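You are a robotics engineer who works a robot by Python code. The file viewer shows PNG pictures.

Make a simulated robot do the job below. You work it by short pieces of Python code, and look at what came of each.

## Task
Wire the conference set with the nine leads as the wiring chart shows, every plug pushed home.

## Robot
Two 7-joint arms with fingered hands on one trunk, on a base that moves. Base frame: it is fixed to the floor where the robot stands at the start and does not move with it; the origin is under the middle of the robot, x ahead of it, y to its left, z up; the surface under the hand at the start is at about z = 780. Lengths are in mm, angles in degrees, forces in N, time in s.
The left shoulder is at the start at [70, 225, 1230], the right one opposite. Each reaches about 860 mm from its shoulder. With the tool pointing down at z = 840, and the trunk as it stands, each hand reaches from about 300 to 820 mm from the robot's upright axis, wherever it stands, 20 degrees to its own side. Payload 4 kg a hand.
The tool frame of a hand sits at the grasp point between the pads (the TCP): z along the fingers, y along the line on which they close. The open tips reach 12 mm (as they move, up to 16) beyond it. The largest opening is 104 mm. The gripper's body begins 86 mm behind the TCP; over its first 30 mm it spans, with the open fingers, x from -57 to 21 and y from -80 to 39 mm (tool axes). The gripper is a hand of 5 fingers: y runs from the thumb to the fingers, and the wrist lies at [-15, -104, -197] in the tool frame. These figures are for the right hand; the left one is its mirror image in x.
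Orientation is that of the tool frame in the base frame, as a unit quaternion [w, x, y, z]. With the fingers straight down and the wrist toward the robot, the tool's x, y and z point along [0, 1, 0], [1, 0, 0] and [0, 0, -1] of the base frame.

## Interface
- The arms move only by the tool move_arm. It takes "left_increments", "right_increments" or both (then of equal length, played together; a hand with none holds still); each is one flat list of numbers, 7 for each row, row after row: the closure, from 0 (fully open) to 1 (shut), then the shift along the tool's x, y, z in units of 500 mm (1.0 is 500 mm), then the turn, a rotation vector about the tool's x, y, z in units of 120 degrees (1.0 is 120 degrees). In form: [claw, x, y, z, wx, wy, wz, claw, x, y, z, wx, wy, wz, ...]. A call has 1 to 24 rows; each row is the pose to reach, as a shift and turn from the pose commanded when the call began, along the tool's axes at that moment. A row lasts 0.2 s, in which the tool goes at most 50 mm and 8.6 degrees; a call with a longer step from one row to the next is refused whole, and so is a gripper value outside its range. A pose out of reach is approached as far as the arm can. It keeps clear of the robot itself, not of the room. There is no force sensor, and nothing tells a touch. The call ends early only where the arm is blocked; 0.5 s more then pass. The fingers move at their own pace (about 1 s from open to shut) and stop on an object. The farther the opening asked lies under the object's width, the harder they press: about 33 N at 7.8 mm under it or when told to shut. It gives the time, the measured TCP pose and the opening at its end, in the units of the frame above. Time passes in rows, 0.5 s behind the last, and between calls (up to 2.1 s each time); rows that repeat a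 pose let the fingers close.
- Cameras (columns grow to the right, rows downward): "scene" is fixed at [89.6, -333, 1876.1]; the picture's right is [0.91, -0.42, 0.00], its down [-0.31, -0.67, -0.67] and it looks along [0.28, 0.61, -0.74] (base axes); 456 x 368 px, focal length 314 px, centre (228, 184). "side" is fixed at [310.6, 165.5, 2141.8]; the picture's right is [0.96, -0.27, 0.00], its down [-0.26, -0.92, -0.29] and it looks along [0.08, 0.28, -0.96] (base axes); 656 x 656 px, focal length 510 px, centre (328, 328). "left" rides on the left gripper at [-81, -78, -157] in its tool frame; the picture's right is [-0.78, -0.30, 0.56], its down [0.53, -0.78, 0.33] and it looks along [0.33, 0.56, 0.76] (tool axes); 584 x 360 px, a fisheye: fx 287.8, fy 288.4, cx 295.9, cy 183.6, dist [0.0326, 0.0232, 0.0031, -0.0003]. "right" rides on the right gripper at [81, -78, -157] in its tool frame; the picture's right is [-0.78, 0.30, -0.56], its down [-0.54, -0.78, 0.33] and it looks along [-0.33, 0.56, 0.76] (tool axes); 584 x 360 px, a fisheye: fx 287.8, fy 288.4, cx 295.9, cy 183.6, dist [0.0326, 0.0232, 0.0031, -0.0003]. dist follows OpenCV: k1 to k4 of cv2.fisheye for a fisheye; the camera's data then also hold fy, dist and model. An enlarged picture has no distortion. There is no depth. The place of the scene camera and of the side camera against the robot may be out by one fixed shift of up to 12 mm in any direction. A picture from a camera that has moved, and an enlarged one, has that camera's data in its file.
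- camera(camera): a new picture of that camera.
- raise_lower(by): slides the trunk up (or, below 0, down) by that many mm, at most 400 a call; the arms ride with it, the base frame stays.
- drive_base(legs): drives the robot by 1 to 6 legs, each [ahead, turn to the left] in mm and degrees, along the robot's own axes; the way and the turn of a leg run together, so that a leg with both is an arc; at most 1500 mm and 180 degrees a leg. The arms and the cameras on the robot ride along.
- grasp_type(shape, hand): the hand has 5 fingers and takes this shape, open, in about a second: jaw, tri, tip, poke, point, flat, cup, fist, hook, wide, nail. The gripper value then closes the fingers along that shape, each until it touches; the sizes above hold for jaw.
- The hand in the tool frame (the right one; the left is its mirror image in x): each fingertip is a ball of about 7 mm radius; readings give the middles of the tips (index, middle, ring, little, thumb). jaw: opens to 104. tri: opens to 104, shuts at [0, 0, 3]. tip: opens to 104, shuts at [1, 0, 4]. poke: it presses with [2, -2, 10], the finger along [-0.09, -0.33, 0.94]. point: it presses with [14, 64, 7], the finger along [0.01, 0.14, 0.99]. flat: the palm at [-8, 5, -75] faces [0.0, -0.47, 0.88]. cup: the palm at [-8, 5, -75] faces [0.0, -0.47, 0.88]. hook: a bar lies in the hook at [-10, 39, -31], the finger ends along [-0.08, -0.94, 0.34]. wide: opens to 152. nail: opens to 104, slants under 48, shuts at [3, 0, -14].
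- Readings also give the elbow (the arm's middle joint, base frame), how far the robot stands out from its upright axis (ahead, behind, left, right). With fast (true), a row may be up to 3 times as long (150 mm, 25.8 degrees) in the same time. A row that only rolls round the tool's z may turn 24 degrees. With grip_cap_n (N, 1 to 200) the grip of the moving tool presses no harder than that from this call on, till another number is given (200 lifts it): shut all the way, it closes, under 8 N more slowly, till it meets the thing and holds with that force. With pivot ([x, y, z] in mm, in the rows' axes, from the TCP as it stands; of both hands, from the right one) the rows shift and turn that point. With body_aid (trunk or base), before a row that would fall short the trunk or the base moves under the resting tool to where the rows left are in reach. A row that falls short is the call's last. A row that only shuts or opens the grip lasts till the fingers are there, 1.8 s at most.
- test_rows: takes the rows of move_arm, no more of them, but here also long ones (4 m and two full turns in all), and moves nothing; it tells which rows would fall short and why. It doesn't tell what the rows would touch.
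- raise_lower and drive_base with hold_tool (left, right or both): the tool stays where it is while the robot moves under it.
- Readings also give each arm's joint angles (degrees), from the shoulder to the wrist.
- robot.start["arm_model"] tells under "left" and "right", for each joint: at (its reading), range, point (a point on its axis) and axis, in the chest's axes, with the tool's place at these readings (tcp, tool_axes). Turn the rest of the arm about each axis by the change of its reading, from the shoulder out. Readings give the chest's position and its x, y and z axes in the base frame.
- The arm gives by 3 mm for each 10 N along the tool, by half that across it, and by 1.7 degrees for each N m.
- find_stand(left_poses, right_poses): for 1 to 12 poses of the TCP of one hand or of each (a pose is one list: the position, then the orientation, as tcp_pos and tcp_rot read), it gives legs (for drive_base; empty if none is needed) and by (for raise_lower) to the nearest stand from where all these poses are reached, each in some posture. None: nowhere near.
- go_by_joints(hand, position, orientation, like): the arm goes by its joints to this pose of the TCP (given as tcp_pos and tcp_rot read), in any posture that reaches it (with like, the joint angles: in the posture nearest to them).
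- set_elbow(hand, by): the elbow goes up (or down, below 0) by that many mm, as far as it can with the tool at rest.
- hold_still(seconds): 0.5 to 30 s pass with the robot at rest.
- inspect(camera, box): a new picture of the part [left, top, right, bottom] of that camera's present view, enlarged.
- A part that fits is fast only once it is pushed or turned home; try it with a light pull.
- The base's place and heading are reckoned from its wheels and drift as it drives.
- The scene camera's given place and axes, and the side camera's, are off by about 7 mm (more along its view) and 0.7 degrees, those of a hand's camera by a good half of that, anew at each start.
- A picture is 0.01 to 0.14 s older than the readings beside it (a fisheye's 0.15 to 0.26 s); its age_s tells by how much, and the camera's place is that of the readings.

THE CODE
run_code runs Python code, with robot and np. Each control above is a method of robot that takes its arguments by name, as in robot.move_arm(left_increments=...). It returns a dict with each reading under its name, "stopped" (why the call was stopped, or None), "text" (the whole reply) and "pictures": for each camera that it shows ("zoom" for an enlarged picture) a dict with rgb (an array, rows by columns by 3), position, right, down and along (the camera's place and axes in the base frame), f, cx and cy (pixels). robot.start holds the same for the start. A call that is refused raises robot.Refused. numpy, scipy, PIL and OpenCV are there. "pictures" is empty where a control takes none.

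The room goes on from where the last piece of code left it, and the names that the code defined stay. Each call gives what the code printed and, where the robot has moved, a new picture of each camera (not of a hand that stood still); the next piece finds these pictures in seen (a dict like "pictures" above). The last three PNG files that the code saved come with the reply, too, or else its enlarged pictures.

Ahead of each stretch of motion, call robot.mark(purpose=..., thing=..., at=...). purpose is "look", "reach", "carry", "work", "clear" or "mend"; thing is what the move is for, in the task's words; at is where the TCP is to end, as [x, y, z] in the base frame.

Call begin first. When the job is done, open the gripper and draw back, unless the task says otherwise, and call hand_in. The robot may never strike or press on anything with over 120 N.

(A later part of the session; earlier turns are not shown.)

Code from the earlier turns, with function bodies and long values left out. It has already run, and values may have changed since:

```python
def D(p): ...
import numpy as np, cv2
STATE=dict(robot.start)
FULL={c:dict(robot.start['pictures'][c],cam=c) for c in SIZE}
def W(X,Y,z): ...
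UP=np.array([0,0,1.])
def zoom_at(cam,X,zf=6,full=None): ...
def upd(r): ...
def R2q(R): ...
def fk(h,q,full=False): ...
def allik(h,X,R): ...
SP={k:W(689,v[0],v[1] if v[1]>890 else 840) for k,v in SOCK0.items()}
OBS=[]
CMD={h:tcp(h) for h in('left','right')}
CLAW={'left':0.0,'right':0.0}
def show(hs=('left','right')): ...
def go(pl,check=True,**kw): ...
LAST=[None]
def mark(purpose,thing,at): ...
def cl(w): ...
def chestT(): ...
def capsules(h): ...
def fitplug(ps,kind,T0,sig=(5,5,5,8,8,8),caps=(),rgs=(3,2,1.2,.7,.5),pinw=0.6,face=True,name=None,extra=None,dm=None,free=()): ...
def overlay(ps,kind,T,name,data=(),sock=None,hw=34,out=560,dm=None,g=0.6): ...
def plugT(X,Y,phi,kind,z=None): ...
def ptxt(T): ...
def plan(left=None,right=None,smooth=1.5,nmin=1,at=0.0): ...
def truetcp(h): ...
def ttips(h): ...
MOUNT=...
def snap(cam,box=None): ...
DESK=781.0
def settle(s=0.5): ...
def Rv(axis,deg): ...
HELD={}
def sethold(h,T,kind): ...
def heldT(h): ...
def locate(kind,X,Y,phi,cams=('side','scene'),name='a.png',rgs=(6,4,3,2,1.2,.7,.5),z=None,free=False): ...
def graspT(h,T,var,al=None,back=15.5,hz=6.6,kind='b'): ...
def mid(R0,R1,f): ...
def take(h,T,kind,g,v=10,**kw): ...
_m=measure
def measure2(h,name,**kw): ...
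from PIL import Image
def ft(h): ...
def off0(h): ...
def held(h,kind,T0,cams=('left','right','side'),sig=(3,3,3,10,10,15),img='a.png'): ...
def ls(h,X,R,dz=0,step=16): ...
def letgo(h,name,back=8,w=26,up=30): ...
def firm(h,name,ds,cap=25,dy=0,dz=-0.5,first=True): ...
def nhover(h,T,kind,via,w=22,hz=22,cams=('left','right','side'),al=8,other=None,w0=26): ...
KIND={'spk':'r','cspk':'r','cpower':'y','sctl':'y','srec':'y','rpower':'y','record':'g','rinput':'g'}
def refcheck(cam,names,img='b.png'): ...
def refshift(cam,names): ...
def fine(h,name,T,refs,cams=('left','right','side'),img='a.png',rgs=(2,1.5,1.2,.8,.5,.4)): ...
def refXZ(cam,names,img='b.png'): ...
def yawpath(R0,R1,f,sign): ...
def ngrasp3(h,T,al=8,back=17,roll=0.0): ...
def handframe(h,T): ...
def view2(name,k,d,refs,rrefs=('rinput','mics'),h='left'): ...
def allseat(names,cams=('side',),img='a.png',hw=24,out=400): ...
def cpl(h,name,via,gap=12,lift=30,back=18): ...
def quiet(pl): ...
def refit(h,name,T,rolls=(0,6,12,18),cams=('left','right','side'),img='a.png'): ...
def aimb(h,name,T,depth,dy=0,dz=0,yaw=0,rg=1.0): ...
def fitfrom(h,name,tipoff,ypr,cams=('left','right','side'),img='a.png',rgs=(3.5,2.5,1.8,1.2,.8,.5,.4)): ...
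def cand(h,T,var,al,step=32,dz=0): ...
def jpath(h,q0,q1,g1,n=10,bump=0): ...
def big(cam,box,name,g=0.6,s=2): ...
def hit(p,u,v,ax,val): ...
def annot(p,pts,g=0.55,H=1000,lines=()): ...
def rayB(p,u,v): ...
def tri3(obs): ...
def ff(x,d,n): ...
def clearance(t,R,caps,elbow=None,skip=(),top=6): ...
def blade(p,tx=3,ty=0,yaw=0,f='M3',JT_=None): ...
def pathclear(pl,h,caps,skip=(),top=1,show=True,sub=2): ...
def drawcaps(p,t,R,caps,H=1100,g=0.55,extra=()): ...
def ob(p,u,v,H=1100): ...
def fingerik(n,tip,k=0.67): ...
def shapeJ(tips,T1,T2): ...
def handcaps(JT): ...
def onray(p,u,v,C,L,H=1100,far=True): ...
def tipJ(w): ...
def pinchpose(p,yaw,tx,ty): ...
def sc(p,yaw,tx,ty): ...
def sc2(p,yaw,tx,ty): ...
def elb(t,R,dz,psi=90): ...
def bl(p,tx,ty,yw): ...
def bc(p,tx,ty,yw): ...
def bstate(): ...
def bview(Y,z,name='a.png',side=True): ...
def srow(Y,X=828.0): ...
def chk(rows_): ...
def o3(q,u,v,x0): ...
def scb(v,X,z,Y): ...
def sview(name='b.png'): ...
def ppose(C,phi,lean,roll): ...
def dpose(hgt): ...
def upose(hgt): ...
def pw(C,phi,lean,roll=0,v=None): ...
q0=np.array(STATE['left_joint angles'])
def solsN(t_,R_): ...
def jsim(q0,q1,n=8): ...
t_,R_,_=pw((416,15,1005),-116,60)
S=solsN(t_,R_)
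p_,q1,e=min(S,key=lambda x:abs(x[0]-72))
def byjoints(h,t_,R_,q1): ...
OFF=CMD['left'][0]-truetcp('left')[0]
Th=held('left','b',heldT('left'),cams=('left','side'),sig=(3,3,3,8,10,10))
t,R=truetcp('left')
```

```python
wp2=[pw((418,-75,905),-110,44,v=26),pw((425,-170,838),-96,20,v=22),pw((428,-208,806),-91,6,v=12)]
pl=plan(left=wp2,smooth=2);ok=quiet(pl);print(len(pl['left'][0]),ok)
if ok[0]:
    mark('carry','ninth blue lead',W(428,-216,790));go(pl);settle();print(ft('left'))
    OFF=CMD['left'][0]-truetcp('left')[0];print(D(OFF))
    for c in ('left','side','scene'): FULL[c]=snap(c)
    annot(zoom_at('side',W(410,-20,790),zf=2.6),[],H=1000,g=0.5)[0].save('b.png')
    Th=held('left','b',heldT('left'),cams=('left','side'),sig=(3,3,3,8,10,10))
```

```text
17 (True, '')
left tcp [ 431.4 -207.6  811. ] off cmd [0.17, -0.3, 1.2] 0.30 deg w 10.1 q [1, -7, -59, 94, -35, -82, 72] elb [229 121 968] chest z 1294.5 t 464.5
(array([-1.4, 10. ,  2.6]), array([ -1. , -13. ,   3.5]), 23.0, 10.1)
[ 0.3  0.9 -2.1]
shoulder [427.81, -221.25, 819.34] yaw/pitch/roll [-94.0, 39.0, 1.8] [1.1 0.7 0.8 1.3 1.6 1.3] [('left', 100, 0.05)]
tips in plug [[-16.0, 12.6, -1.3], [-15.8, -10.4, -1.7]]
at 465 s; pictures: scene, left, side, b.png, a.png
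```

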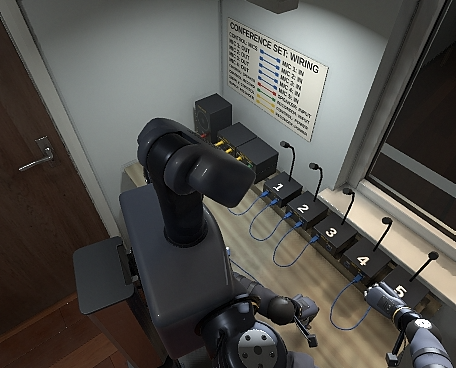

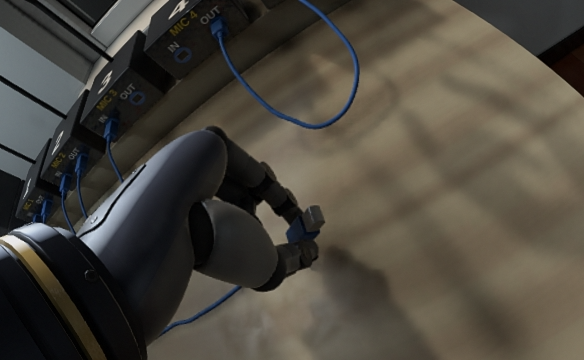

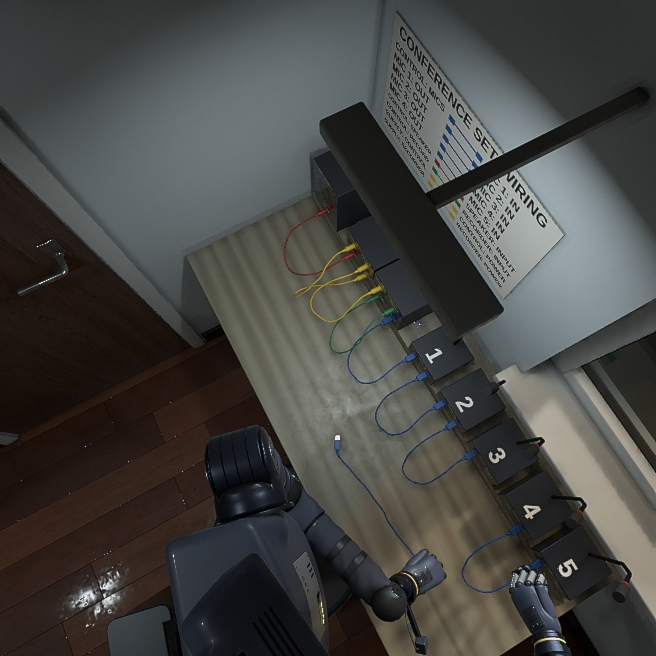

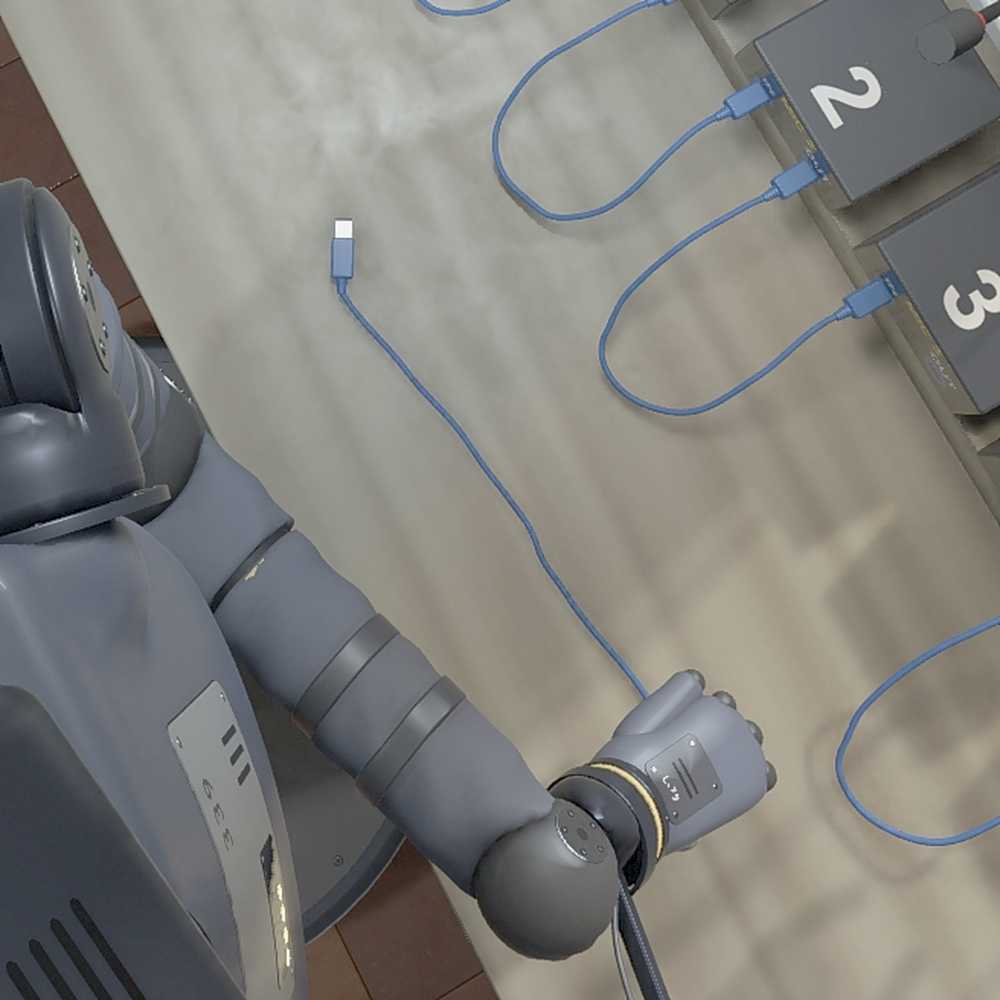

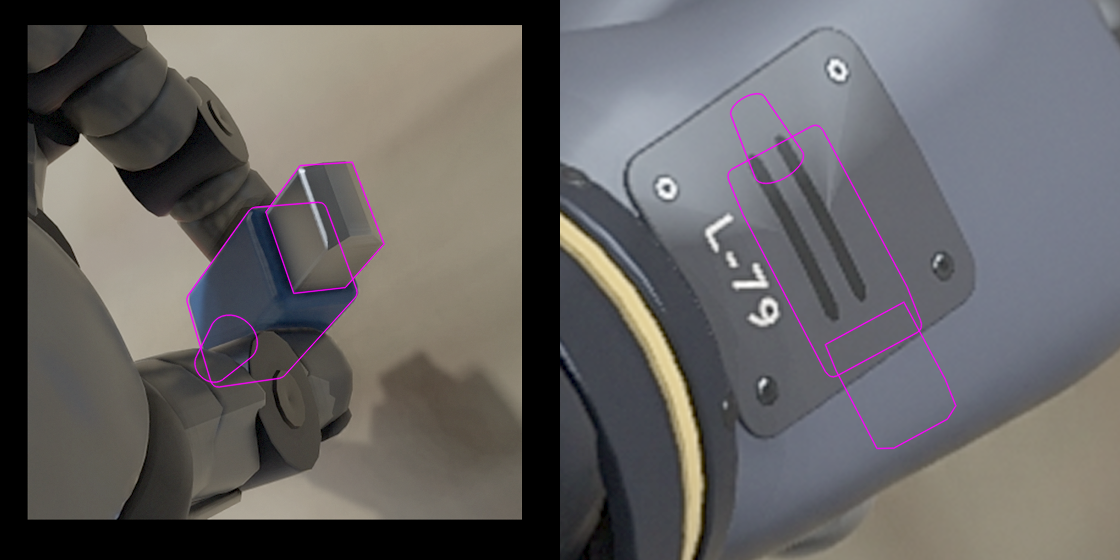

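```python
import inspect as _ins
for c in ['side','scene','left','right']: FULL[c]=snap(c)
Image.fromarray(FULL['side']['rgb']).save('a.png')
p=zoom_at('side',W(430,-130,790),zf=3); Image.fromarray(p['rgb']).save('b.png')
Image.fromarray(FULL['left']['rgb']).save('c.png')
print(ft('left'),D(CMD['left'][0]),CLAW,OFF)
print([D(x).round(1) for x in ttips('left')])
print(HELD.keys())
```

```text
(array([-1.4, 10. ,  2.6]), array([ -1. , -13. ,   3.5]), 23.0, 10.1) [ 431.3 -207.3  809.8] {'left': 1.0, 'right': 0.6923076923076923} [ 0.1  1.  -2.1]
[array([ 441.3, -210.2,  808.6]), array([ 418.3, -209.6,  807.8])]
dict_keys(['left'])
at 465 s; pictures: a.png, b.png, c.png
```

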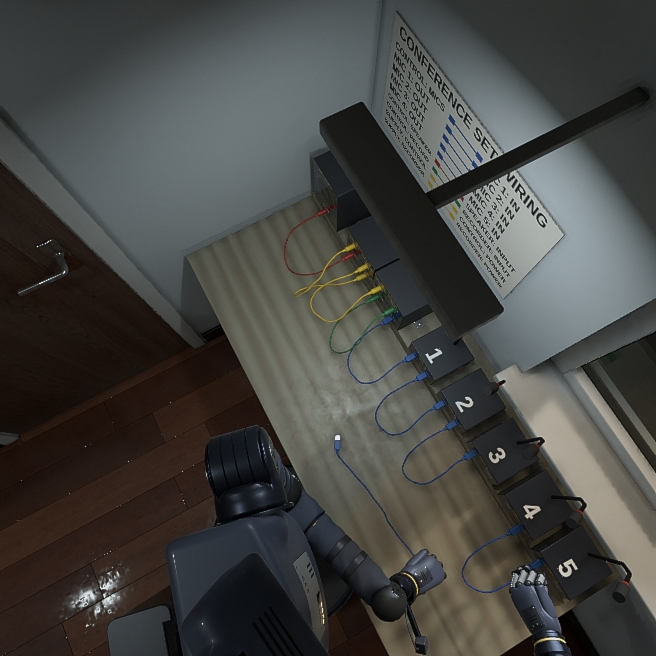

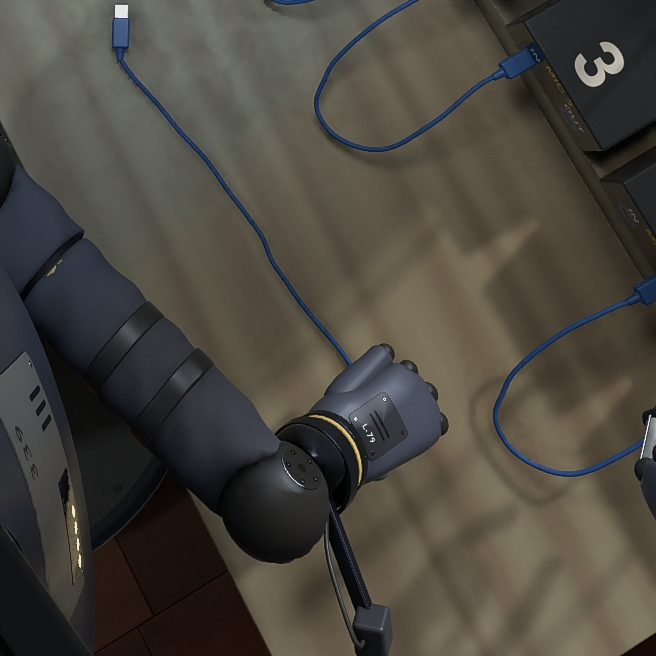

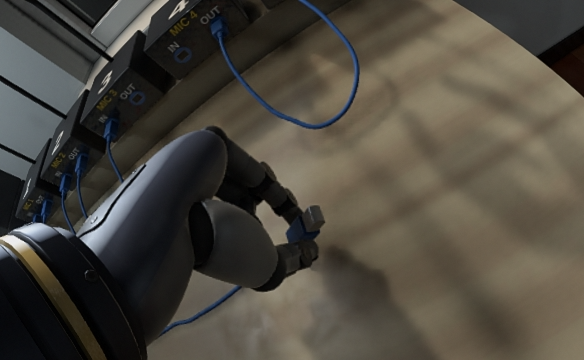

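```python
wp=[pw((428,-209,798),-91,6,v=6),pw((428,-213,788.0),-91,6,v=5)]
pl=plan(left=wp,smooth=1)
print(quiet(pl),len(pl['left'][0]))
mark('carry','blue lead (ninth)',wp[-1][0])
go(pl,grip_cap_n=7)
settle()
print(ft('left'),[D(x).round(1) for x in ttips('left')])
T=held('left','b',plugT(428,-229,-92,'b',DESK+7),cams=('left','side','right'),sig=(4,4,4,10,15,15))
```

```text
(True, '') 5
left tcp [ 428.4 -214.   792.1] off cmd [-0.9, -2.29, 2.94] 0.18 deg w 10.4 q [7, -4, -65, 90, -30, -83, 80] elb [262 129 971] chest z 1294.7 t 466.4
(array([-1.6,  8.7,  3.4]), array([ -0.2, -12.6,   3. ]), 21.3, 10.1) [array([ 437. , -216.9,  788.7]), array([ 415.7, -215.1,  789.1])]
shoulder [427.78, -241.06, 788.29] yaw/pitch/roll [-91.2, 0.9, -1.7] [1.  1.5 3.  5.2 3.2 1.8] [('left', 58, 0.18)]
tips in plug [[-24.3, 8.7, 1.1], [-25.7, -12.6, 0.8]]
at 467 s; pictures: scene, left, side, a.png
```

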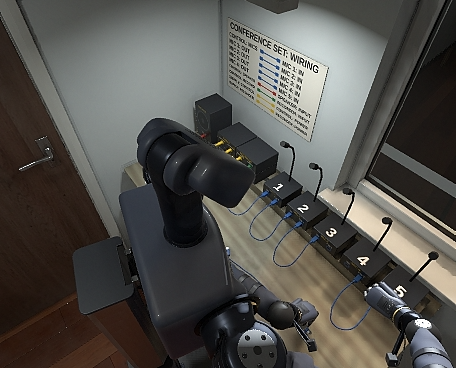

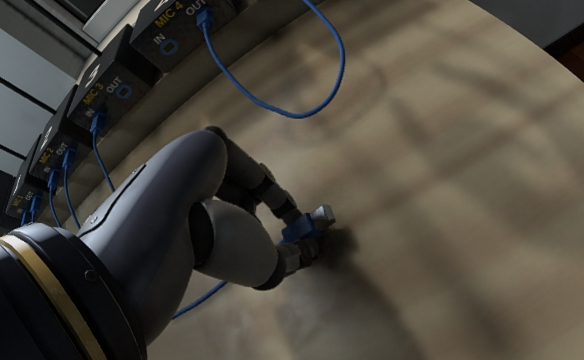

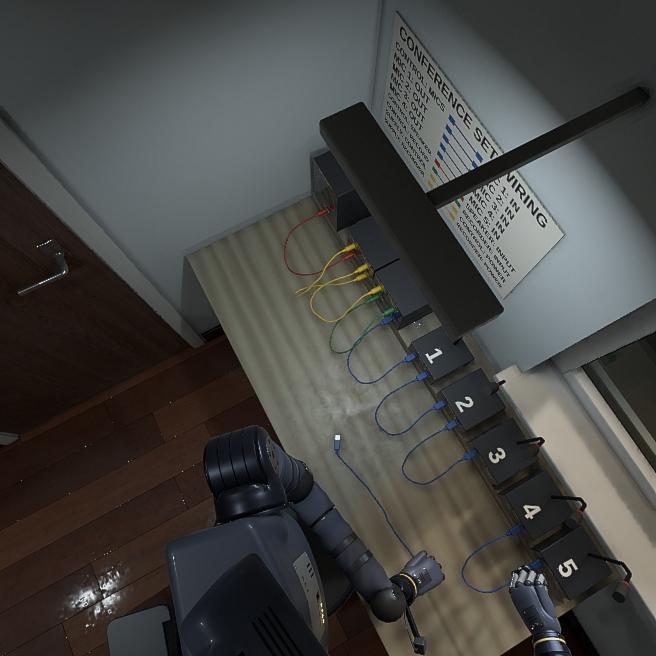

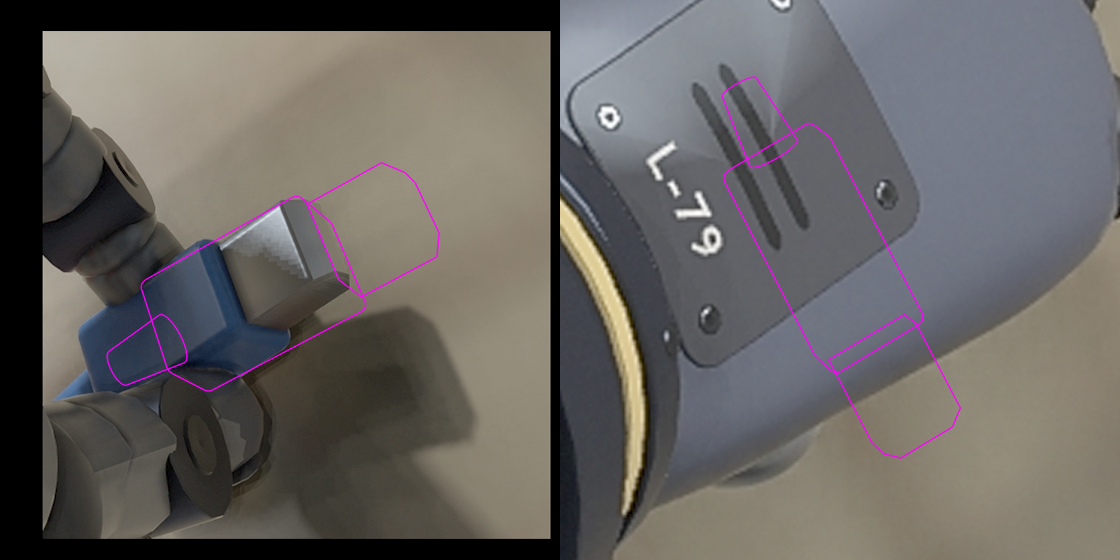

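```python
for c in ['side','scene']: FULL[c]=snap(c)
TL=locate('b',395,160,58,cams=('side',),name='a.png')
for al in (45,40,35):
    g=cand('left',TL,'L',al)
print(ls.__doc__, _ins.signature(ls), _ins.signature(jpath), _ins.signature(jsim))
```

```text
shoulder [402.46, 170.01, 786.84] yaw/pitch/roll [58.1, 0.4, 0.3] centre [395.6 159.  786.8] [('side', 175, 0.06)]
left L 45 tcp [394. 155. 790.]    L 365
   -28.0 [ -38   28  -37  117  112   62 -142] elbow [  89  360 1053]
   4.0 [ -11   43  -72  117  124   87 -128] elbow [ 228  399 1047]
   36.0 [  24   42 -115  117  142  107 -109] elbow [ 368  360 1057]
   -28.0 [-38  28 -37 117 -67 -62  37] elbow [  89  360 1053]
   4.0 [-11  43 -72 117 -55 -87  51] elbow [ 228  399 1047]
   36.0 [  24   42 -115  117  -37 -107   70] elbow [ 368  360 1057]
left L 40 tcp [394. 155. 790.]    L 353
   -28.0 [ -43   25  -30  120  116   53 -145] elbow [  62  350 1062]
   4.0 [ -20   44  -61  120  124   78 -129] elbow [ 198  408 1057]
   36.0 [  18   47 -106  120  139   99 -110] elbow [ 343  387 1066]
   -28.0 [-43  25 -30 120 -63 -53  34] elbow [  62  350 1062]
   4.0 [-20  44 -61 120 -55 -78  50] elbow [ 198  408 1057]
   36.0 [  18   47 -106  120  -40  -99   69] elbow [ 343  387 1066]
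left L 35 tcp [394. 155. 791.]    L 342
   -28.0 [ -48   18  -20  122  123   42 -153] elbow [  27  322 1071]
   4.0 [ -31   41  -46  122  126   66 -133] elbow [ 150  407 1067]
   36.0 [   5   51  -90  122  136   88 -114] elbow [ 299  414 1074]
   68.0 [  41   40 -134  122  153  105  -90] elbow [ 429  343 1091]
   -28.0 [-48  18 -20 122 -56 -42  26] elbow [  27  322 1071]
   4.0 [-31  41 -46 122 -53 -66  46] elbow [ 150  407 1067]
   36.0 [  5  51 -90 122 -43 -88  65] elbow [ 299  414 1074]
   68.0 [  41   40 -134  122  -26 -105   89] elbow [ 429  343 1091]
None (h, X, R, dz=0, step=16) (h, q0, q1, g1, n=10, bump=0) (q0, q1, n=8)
at 469 s; pictures: a.png
```

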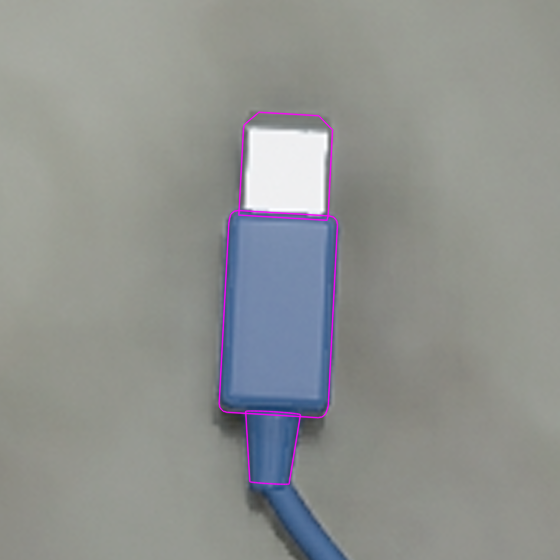

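```python
h='left'
g=graspT(h,TL,'L',al=45,back=15.5,hz=6.6)
t0,R0=CMD[h]
gc=g[0]+OFF*0
wp=[(t0+UP*40,R0,cl(30),25),(W(425,-60,860),mid(R0,g[1],0.45),cl(32)),(W(402,110,850),mid(R0,g[1],0.9),cl(32)),(g[0]+UP*22,g[1],cl(32),15)]
pl=plan(left=wp)
print(quiet(pl),len(pl['left'][0]))
for t,R in pl['left'][0]:
    print(D(t).round(), 'wrist',D(t+R@np.array([15,-104,-197])).round(),'cam',D(t+R@np.array([-81,-78,-157])).round())
print(np.round(pl['left'][1],2))
```

```text
(True, '') 15
[ 429. -212.  798.] wrist [ 326. -174.  992.] cam [ 350. -275.  962.]
[ 429. -210.  819.] wrist [ 326. -173. 1014.] cam [ 350. -273.  984.]
[ 429. -186.  834.] wrist [ 322. -157. 1028.] cam [ 343. -256.  993.]
[ 427. -145.  843.] wrist [ 315. -129. 1035.] cam [ 332. -225.  990.]
[ 426. -105.  851.] wrist [ 308. -101. 1040.] cam [ 320. -193.  986.]
[424. -64. 858.] wrist [ 299.  -72. 1042.] cam [ 308. -158.  979.]
[420. -23. 858.] wrist [ 288.  -40. 1037.] cam [ 294. -121.  966.]
[414.  18. 855.] wrist [ 275.   -8. 1028.] cam [279. -82. 950.]
[409.  59. 853.] wrist [ 262.   26. 1018.] cam [265. -41. 934.]
[404.  97. 850.] wrist [ 250.   58. 1007.] cam [252.  -2. 918.]
[400. 118. 843.] wrist [243.  77. 996.] cam [245.  21. 904.]
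[398. 130. 834.] wrist [239.  87. 984.] cam [242.  33. 892.]
[396. 141. 824.] wrist [236.  97. 973.] cam [238.  45. 879.]
[395. 151. 816.] wrist [232. 106. 962.] cam [235.  56. 867.]
[394. 155. 812.] wrist [231. 110. 958.] cam [233.  61. 863.]
[0.7 0.7 0.7 0.7 0.7 0.7 0.7 0.7 0.7 0.7 0.7 0.7 0.7 0.7 0.7]
at 469 s; pictures: scene, side
```

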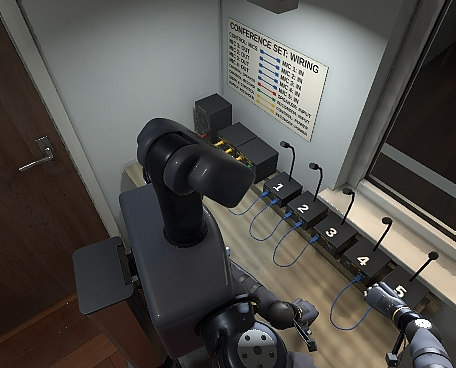

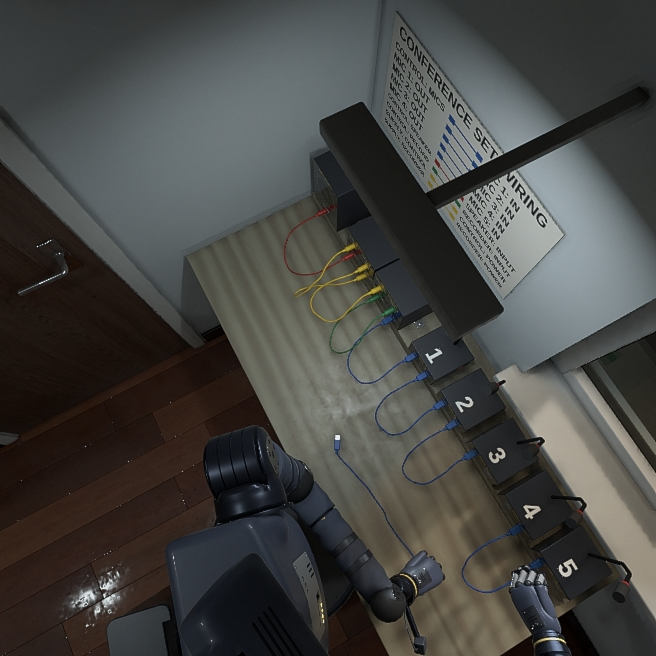

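```python
mark('clear','blue lead (ninth)',t0+UP*30)
ps_,cs_=pl['left']
go({'left':([(t0,R0)]+ps_[:2],np.r_[cl(30),cs_[:2]])},grip_cap_n=16)
HELD.pop('left',None)
mark('reach','blue lead (ninth)',g[0]+UP*22)
go({'left':(ps_[2:],cs_[2:])})
settle()
T=held(h,'b',TL,sig=(3,3,0.7,2,2,15),cams=(h,'side'))
```

```text
left tcp [ 429.1 -209.3  819.9] off cmd [-0.17, 0.32, 0.43] 0.25 deg w 32.4 q [12, -2, -70, 95, -26, -90, 81] elb [290 129 971] chest z 1294.7 t 470.9
left tcp [391.9 154.8 813. ] off cmd [-2.0, -0.44, 0.69] 0.16 deg w 30.1 q [-2, 47, -84, 122, -51, -95, 54] elb [ 270  402 1056] chest z 1295.1 t 473.9
shoulder [402.05, 170.15, 786.8] yaw/pitch/roll [58.1, 0.6, -1.1] [0.3 0.3 0.4 0.9 0.4 0.4] [('left', 134, 0.13), ('side', 68, 0.1)]
tips in plug [[-15.5, -23.4, 23.2], [-15.1, 24.3, 23.0]]
at 474 s; pictures: scene, left, side, a.png
```

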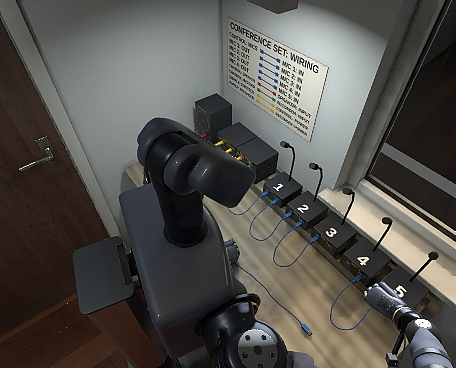

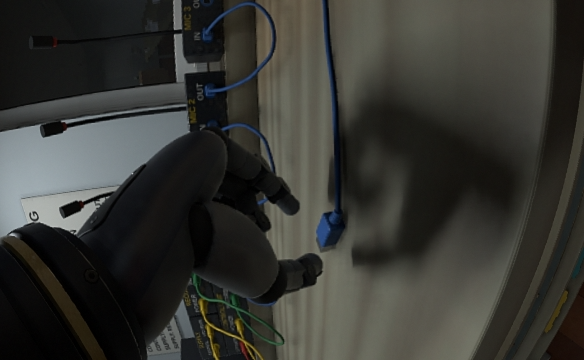

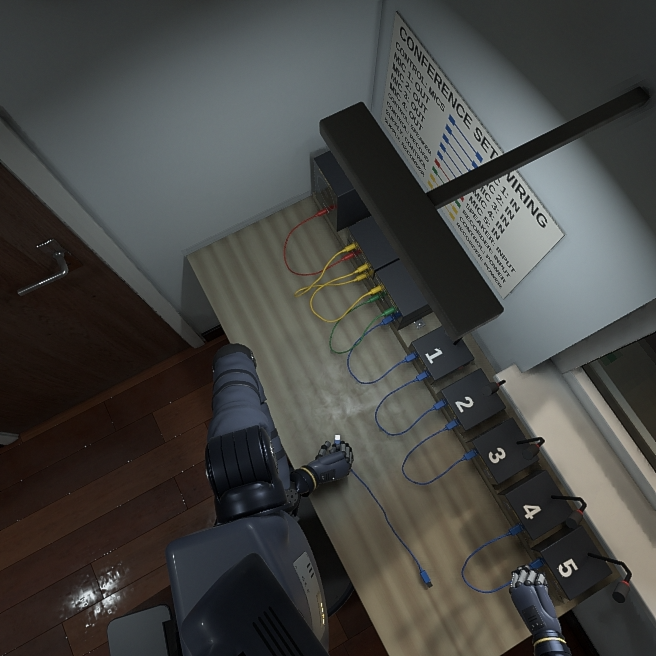

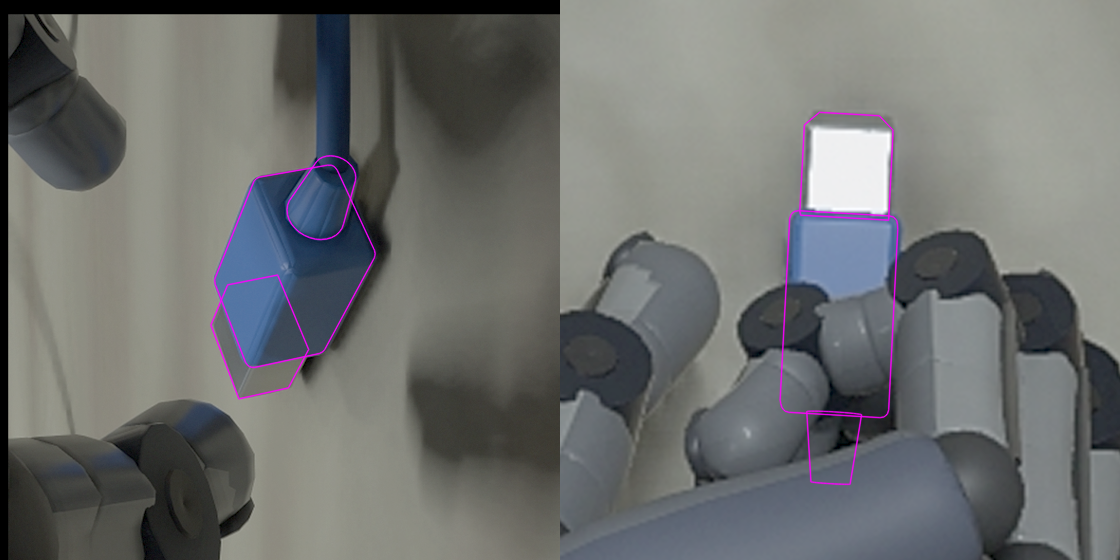

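```python
g=graspT(h,T,'L',al=45,back=15.5,hz=6.6)
mark('reach','blue lead (ninth)',g[0])
take(h,T,'b',g,grip_cap_n=16)
settle()
Th=held(h,'b',heldT(h),sig=(2,2,1,3,3,8),cams=(h,'side'))
print(ft(h))
```

```text
left tcp [396.5 155.2 790.5] off cmd [0.59, -0.83, 0.28] 0.19 deg w 7.4 q [-2, 46, -84, 118, -51, -93, 56] elb [ 269  396 1049] chest z 1295.1 t 476.8
tips in plug [[-13.7, -14.4, -0.2], [-12.2, 11.8, 2.0]]
shoulder [402.74, 168.41, 788.25] yaw/pitch/roll [55.1, -0.0, -0.5] [0.4 0.6 0.6 1.4 1.3 1.8] [('left', 52, 0.07), ('side', 13, 0.14)]
tips in plug [[-12.1, -13.6, -1.3], [-11.2, 10.4, 2.4]]
(array([-2.6, 11. ,  4.4]), array([  1.4, -12.9,   2.2]), 24.3, 10.1)
at 477 s; pictures: scene, left, side, a.png
```

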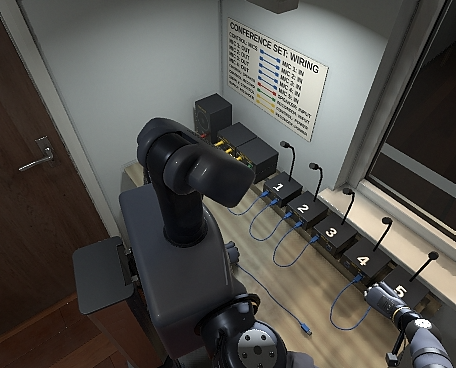

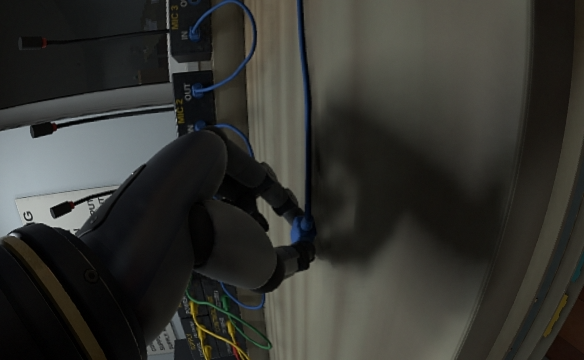

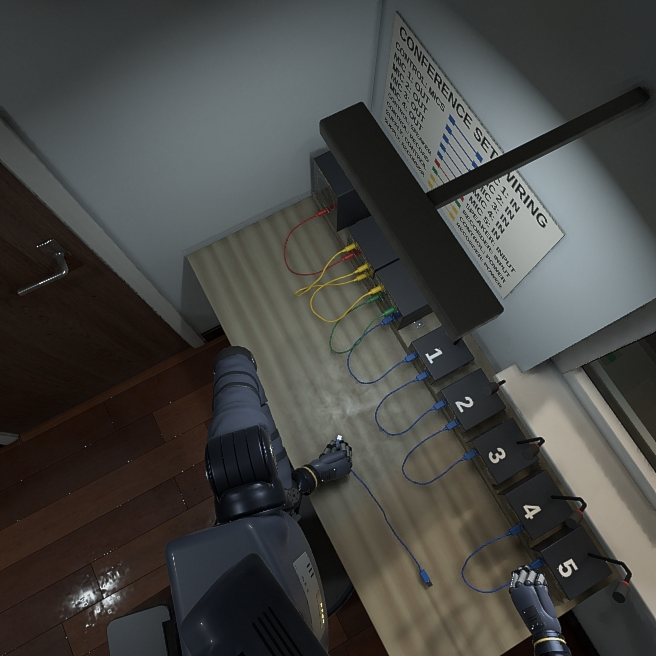

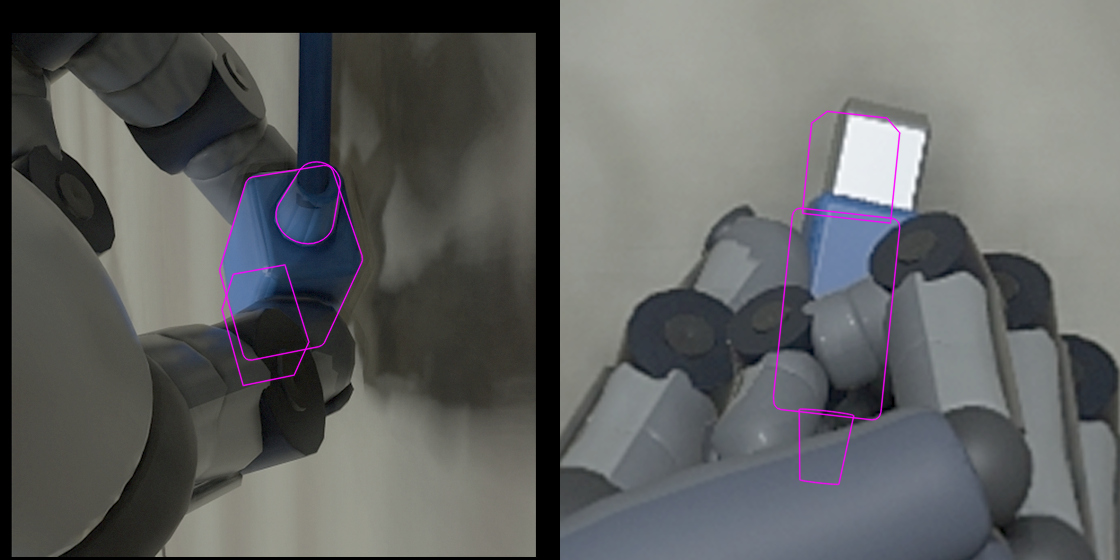

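```python
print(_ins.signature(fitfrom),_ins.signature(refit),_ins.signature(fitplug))
c0=Th[0]-Th[1][:,0]*8
ps=[zoom_at(c,c0) for c in ('left','side')]
for p in ps: p['sn']=0.5 if p['cam'] in MOUNT else 0.2
res=[]
for dy in (-2,-3.5):
  for roll in (0,10,20):
    for yaw in (0,-3):
        R=Th[1]@Rv(np.array([0,0,1.]),yaw)@Rv(np.array([1.,0,0]),roll)
        T0=(Th[0]+Th[1][:,1]*dy+Th[1][:,0]*1.5,R)
        Tq,sd,info=fitplug(ps,'b',T0,sig=(3,3,2,8,5,8),face=False,caps=capsules('left')+capsules('right'),rgs=(3,2,1.2,.7,.5))
        print(dy,roll,yaw,ptxt(Tq),info);res.append((sum(i[1] for i in info),Tq))
res.sort(key=lambda r:-r[0]);Th=res[0][1];overlay(ps,'b',Th,'a.png')
print([np.round(Th[1].T@(x-Th[0]),1).tolist() for x in ttips(h)])
```

```text
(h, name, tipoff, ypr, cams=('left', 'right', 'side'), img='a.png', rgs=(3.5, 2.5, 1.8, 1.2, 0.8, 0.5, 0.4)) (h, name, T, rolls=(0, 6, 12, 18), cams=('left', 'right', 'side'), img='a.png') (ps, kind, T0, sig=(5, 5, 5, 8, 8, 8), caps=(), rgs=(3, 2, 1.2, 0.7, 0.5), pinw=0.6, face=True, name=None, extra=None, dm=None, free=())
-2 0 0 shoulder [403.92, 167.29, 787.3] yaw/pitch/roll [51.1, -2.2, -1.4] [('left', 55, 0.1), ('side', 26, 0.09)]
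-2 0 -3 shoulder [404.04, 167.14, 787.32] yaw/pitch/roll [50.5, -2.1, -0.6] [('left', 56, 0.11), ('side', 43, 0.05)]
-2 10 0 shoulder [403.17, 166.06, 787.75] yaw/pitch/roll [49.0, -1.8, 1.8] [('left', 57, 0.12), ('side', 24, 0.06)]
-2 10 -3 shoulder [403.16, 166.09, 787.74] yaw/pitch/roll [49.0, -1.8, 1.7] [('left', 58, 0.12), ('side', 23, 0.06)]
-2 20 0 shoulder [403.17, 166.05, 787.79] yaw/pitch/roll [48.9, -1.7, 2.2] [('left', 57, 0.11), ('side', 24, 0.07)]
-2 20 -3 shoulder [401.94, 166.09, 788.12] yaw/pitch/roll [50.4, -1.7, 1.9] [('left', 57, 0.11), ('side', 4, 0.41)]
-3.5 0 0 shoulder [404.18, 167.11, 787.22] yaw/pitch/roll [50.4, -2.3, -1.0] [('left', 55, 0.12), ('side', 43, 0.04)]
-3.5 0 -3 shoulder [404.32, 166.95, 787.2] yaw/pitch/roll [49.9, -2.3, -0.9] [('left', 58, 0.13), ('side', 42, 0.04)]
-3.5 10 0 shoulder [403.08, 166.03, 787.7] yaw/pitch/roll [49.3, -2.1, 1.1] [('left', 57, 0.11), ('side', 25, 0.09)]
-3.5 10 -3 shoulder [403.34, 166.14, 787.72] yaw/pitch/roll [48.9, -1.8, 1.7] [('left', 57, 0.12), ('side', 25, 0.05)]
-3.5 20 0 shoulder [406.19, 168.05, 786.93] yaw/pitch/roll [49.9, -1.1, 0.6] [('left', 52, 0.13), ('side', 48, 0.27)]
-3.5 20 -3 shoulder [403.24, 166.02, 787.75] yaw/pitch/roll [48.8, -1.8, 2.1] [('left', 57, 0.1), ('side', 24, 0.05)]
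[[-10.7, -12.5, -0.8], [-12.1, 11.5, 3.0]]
at 477 s; pictures: a.png
```

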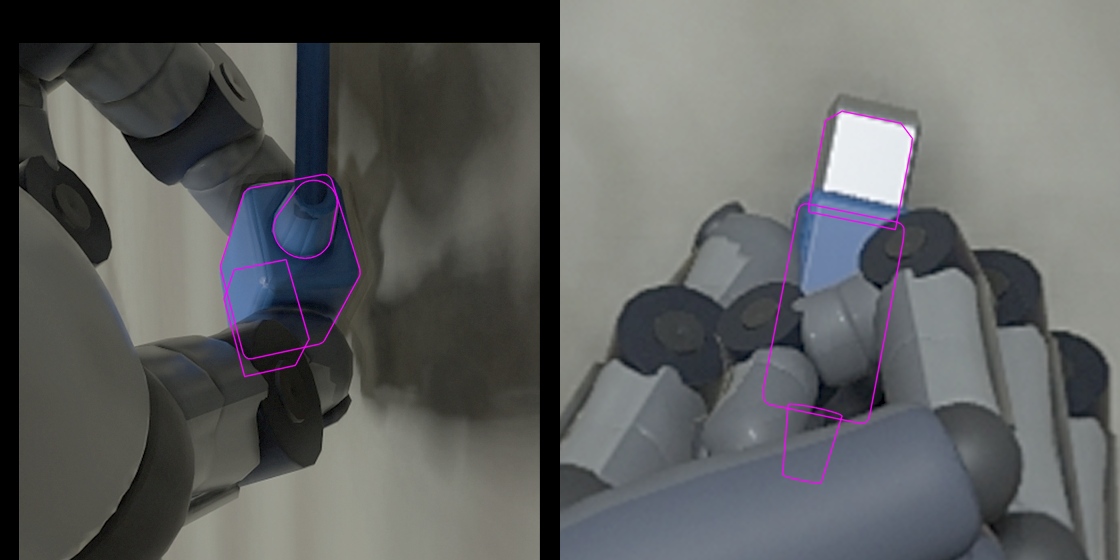

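```python
T0=(Th[0]+Th[1][:,0]*2.0,Th[1])
Tq,sd,info=fitplug(ps[1:],'b',T0,sig=(1.5,1,0.3,3,1,3),face=False,caps=capsules('left')+capsules('right'),rgs=(1.0,.7,.5))
print(ptxt(Tq),info);overlay(ps,'b',Tq,'a.png')
print([np.round(Tq[1].T@(x-Tq[0]),1).tolist() for x in ttips(h)])
for c in capsules('left'):
    a,b,r=c[0],c[1],c[2]
    print(np.round(Tq[1].T@(a-Tq[0])),np.round(Tq[1].T@(b-Tq[0])),r)
sethold(h,Tq,'b')
wp=cpl(h,'m3out',[((425,50,840),0.35),((500,-55,862),0.75)],gap=9)
pl=plan(**{h:wp});print(quiet(pl),len(pl[h][0]))
for t,R in pl['left'][0]:
    print(D(t).round(), 'wrist',D(t+R@np.array([15,-104,-197])).round(),'cam',D(t+R@np.array([-81,-78,-157])).round())
```

```text
shoulder [406.13, 168.08, 787.13] yaw/pitch/roll [49.7, -2.3, 1.0] [('side', 48, 0.14)]
[[-12.7, -11.9, -0.4], [-14.2, 12.2, 2.6]]
[-12. -12.   0.] [-20. -20.   7.] 7.6
[-20. -20.   7.] [-39. -31.  24.] 9.5
[-39. -31.  24.] [-75. -35.  50.] 10
[-14.  12.   3.] [-27.  16.  14.] 7.6
[-27.  16.  14.] [-58.  23.  34.] 11
[-58.  23.  34.] [-94.  22.  60.] 17
[-25. -10.  29.] [-25. -35.  33.] 10
[-25. -10.  29.] [-48.   2.  45.] 10
[-19.  -4.  44.] [-20. -29.  48.] 10
[-19.  -4.  44.] [-44.   6.  63.] 10
[-15.   2.  61.] [-16. -20.  65.] 10
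[-77. -25.  57.] [-168.   95.  135.] 22
[-56. -16.  85.] [-155.   97.  149.] 28
[-207.   65.   51.] [-208.   65.   51.] 28
(True, '') 13
[396. 156. 797.] wrist [233. 111. 943.] cam [235.  61. 848.]
[397. 152. 815.] wrist [234. 109. 960.] cam [235.  59. 865.]
[404. 125. 826.] wrist [237.  94. 971.] cam [236.  45. 876.]
[415.  86. 833.] wrist [245.  74. 977.] cam [239.  25. 882.]
[429.  47. 841.] wrist [258.  55. 983.] cam [247.   7. 888.]
[452.  13. 848.] wrist [281.  39. 989.] cam [265.  -7. 894.]
[476. -21. 855.] wrist [308.  24. 995.] cam [288. -20. 900.]
[503. -50. 860.] wrist [ 340.   12. 1000.] cam [316. -30. 904.]
[540. -63. 860.] wrist [382.  11. 999.] cam [355. -29. 903.]
[581. -71. 858.] wrist [428.  13. 996.] cam [399. -25. 900.]
[617. -78. 856.] wrist [468.  15. 994.] cam [437. -22. 898.]
[635. -79. 856.] wrist [488.  17. 993.] cam [457. -19. 897.]
[640. -79. 856.] wrist [494.  18. 993.] cam [462. -17. 897.]
at 477 s; pictures: scene, side, a.png
```

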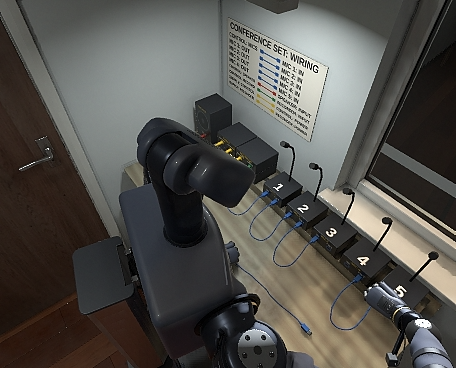

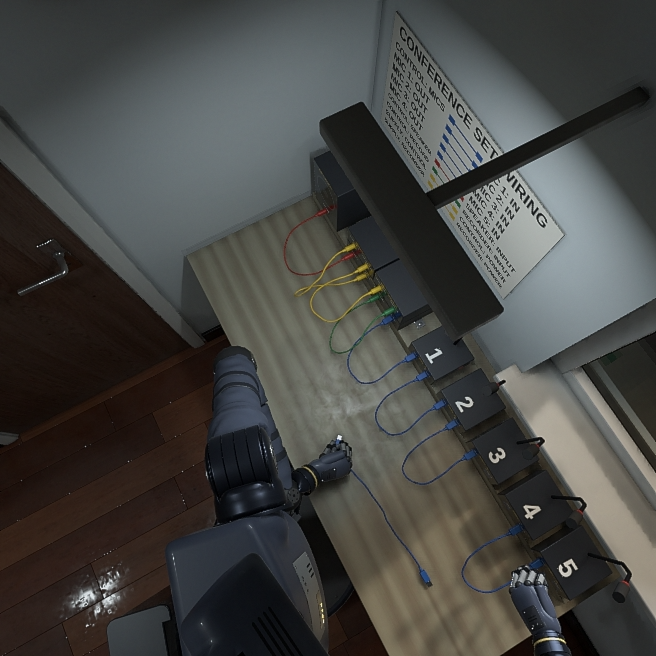

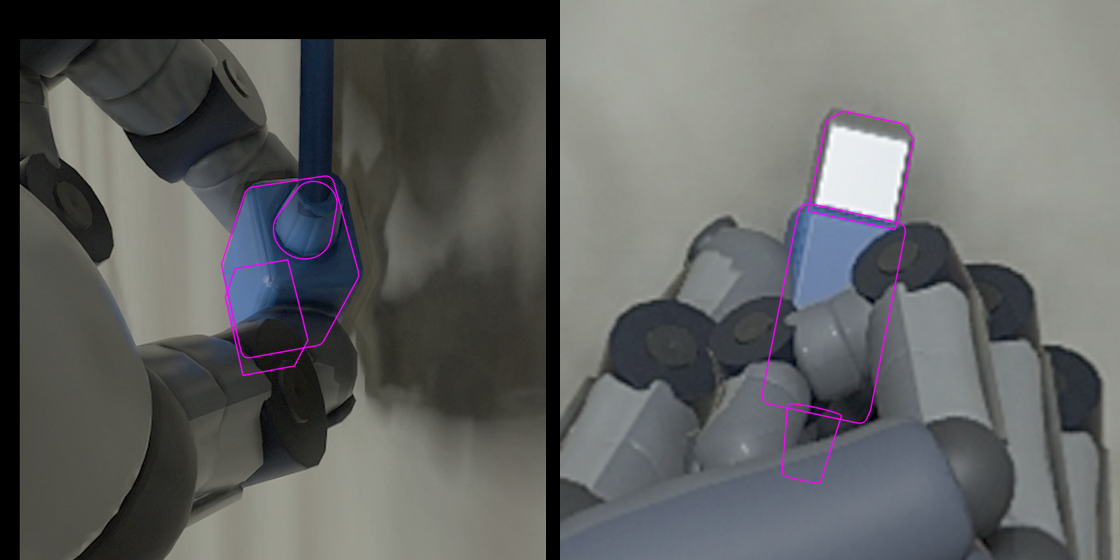

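```python
mark('carry','blue lead MIC 3 OUT',wp[-1][0])
go(pl)
r=measure2(h,'m3out');T=r[0]
print([np.round(T[1].T@(x-T[0]),1).tolist() for x in ttips(h)])
```

```text
left tcp [639.8 -78.7 854.8] off cmd [-0.19, 0.3, -0.84] 0.31 deg w 8.0 q [39, 36, -83, 102, -15, -42, 17] elb [ 437  314 1081] chest z 1295.0 t 480.4
Traceback (most recent call last):
  File "code272", line 3, in <module>
    r=measure2(h,'m3out');T=r[0]
  File "code77", line 12, in looksocks
    uv,X,sc,ex=findsock(p,C,SK[k],search=search if ci>0.25 else 14,dbg=dbg);gz=ci<0.22
                            ~~^^^
TypeError: list indices must be integers or slices, not str
at 481 s; pictures: scene, left, side, 2368_zoom.png
```

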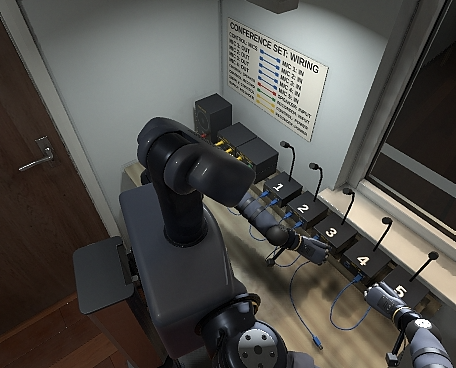

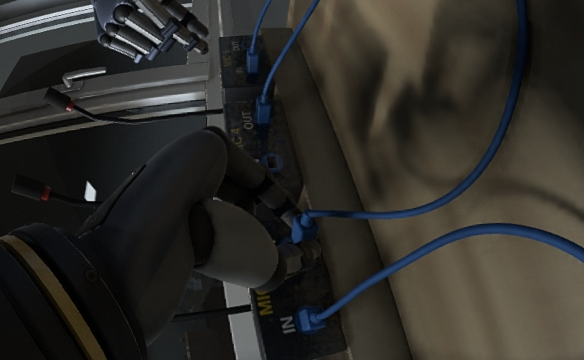

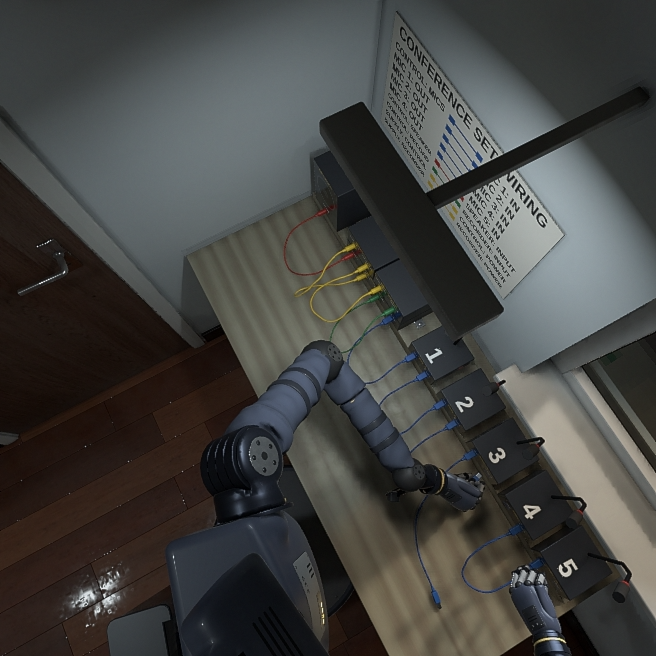

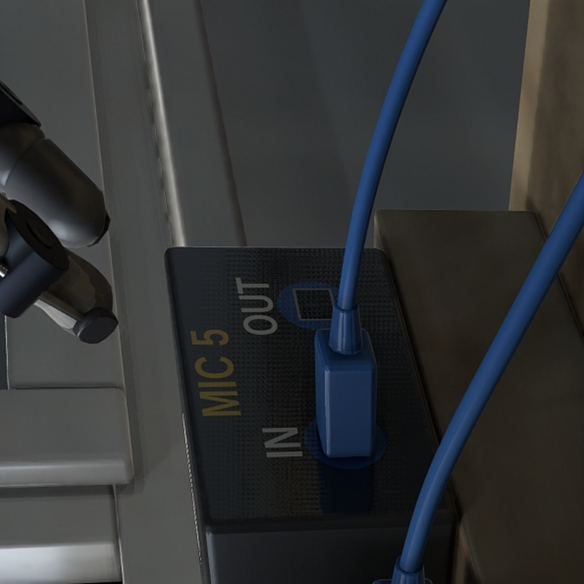

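```python
print(KIND,list(SP))
SK={k:KIND.get(k,'b') for k in SP}
for n in ['EYc','EXc','PAR','OBS','STAND','rect','smasks','_m']: print(n,type(globals()[n]),str(globals()[n])[:100] if n!='OBS' else len(OBS))
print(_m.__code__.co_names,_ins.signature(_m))
```

```text
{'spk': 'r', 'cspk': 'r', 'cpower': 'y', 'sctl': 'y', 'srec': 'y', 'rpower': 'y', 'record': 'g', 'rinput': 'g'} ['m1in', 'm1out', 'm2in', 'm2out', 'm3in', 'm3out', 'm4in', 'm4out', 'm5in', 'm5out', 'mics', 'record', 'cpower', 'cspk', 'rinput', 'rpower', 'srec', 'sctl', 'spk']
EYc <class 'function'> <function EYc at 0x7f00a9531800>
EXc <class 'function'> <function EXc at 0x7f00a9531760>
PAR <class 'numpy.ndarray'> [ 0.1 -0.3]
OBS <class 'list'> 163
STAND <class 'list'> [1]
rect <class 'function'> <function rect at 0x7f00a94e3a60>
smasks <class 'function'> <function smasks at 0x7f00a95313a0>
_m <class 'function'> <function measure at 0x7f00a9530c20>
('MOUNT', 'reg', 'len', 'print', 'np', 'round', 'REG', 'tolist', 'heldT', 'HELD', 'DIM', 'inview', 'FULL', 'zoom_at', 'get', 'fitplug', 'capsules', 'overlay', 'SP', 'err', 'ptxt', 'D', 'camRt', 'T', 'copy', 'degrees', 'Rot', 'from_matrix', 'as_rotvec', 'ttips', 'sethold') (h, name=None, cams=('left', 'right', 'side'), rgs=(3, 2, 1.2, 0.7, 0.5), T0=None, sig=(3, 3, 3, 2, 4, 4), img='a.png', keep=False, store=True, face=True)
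at 481 s; pictures: none, as the robot has not moved
```

```python
r=_m(h,'m3out');T=r[0]
print([np.round(T[1].T@(x-T[0]),1).tolist() for x in ttips(h)])
```

```text
left 0 [0.0, 0.0, -0.0, 0.0, 0.0, 0.0] | right 3 [-0.51, -0.64, 0.87, 0.01, -0.01, 0.07] | 
tip off socket (X,Y,z) [-11.04, 4.5, -3.71]  yaw/pitch/roll [8.6, 0.7, -4.3] sd [0.2, 0.2, 0.3, 1.0, 0.4, 0.8] [('left', 42, 0.19), ('right', 86, 0.08), ('side', 51, 0.11)] [[-0.4, 0.1, -0.2], [0.2, -0.1, 0.1], [-0.0, 0.0, -0.0]]
moved in hand [-1.2, 2.0, -1.6] [-4.2, -0.9, 8.4] tips in plug [[-12.1, -11.7, 2.4], [-13.3, 12.3, 2.9]]
[[-12.1, -11.7, 2.4], [-13.3, 12.3, 2.9]]
at 481 s; pictures: a.png
```

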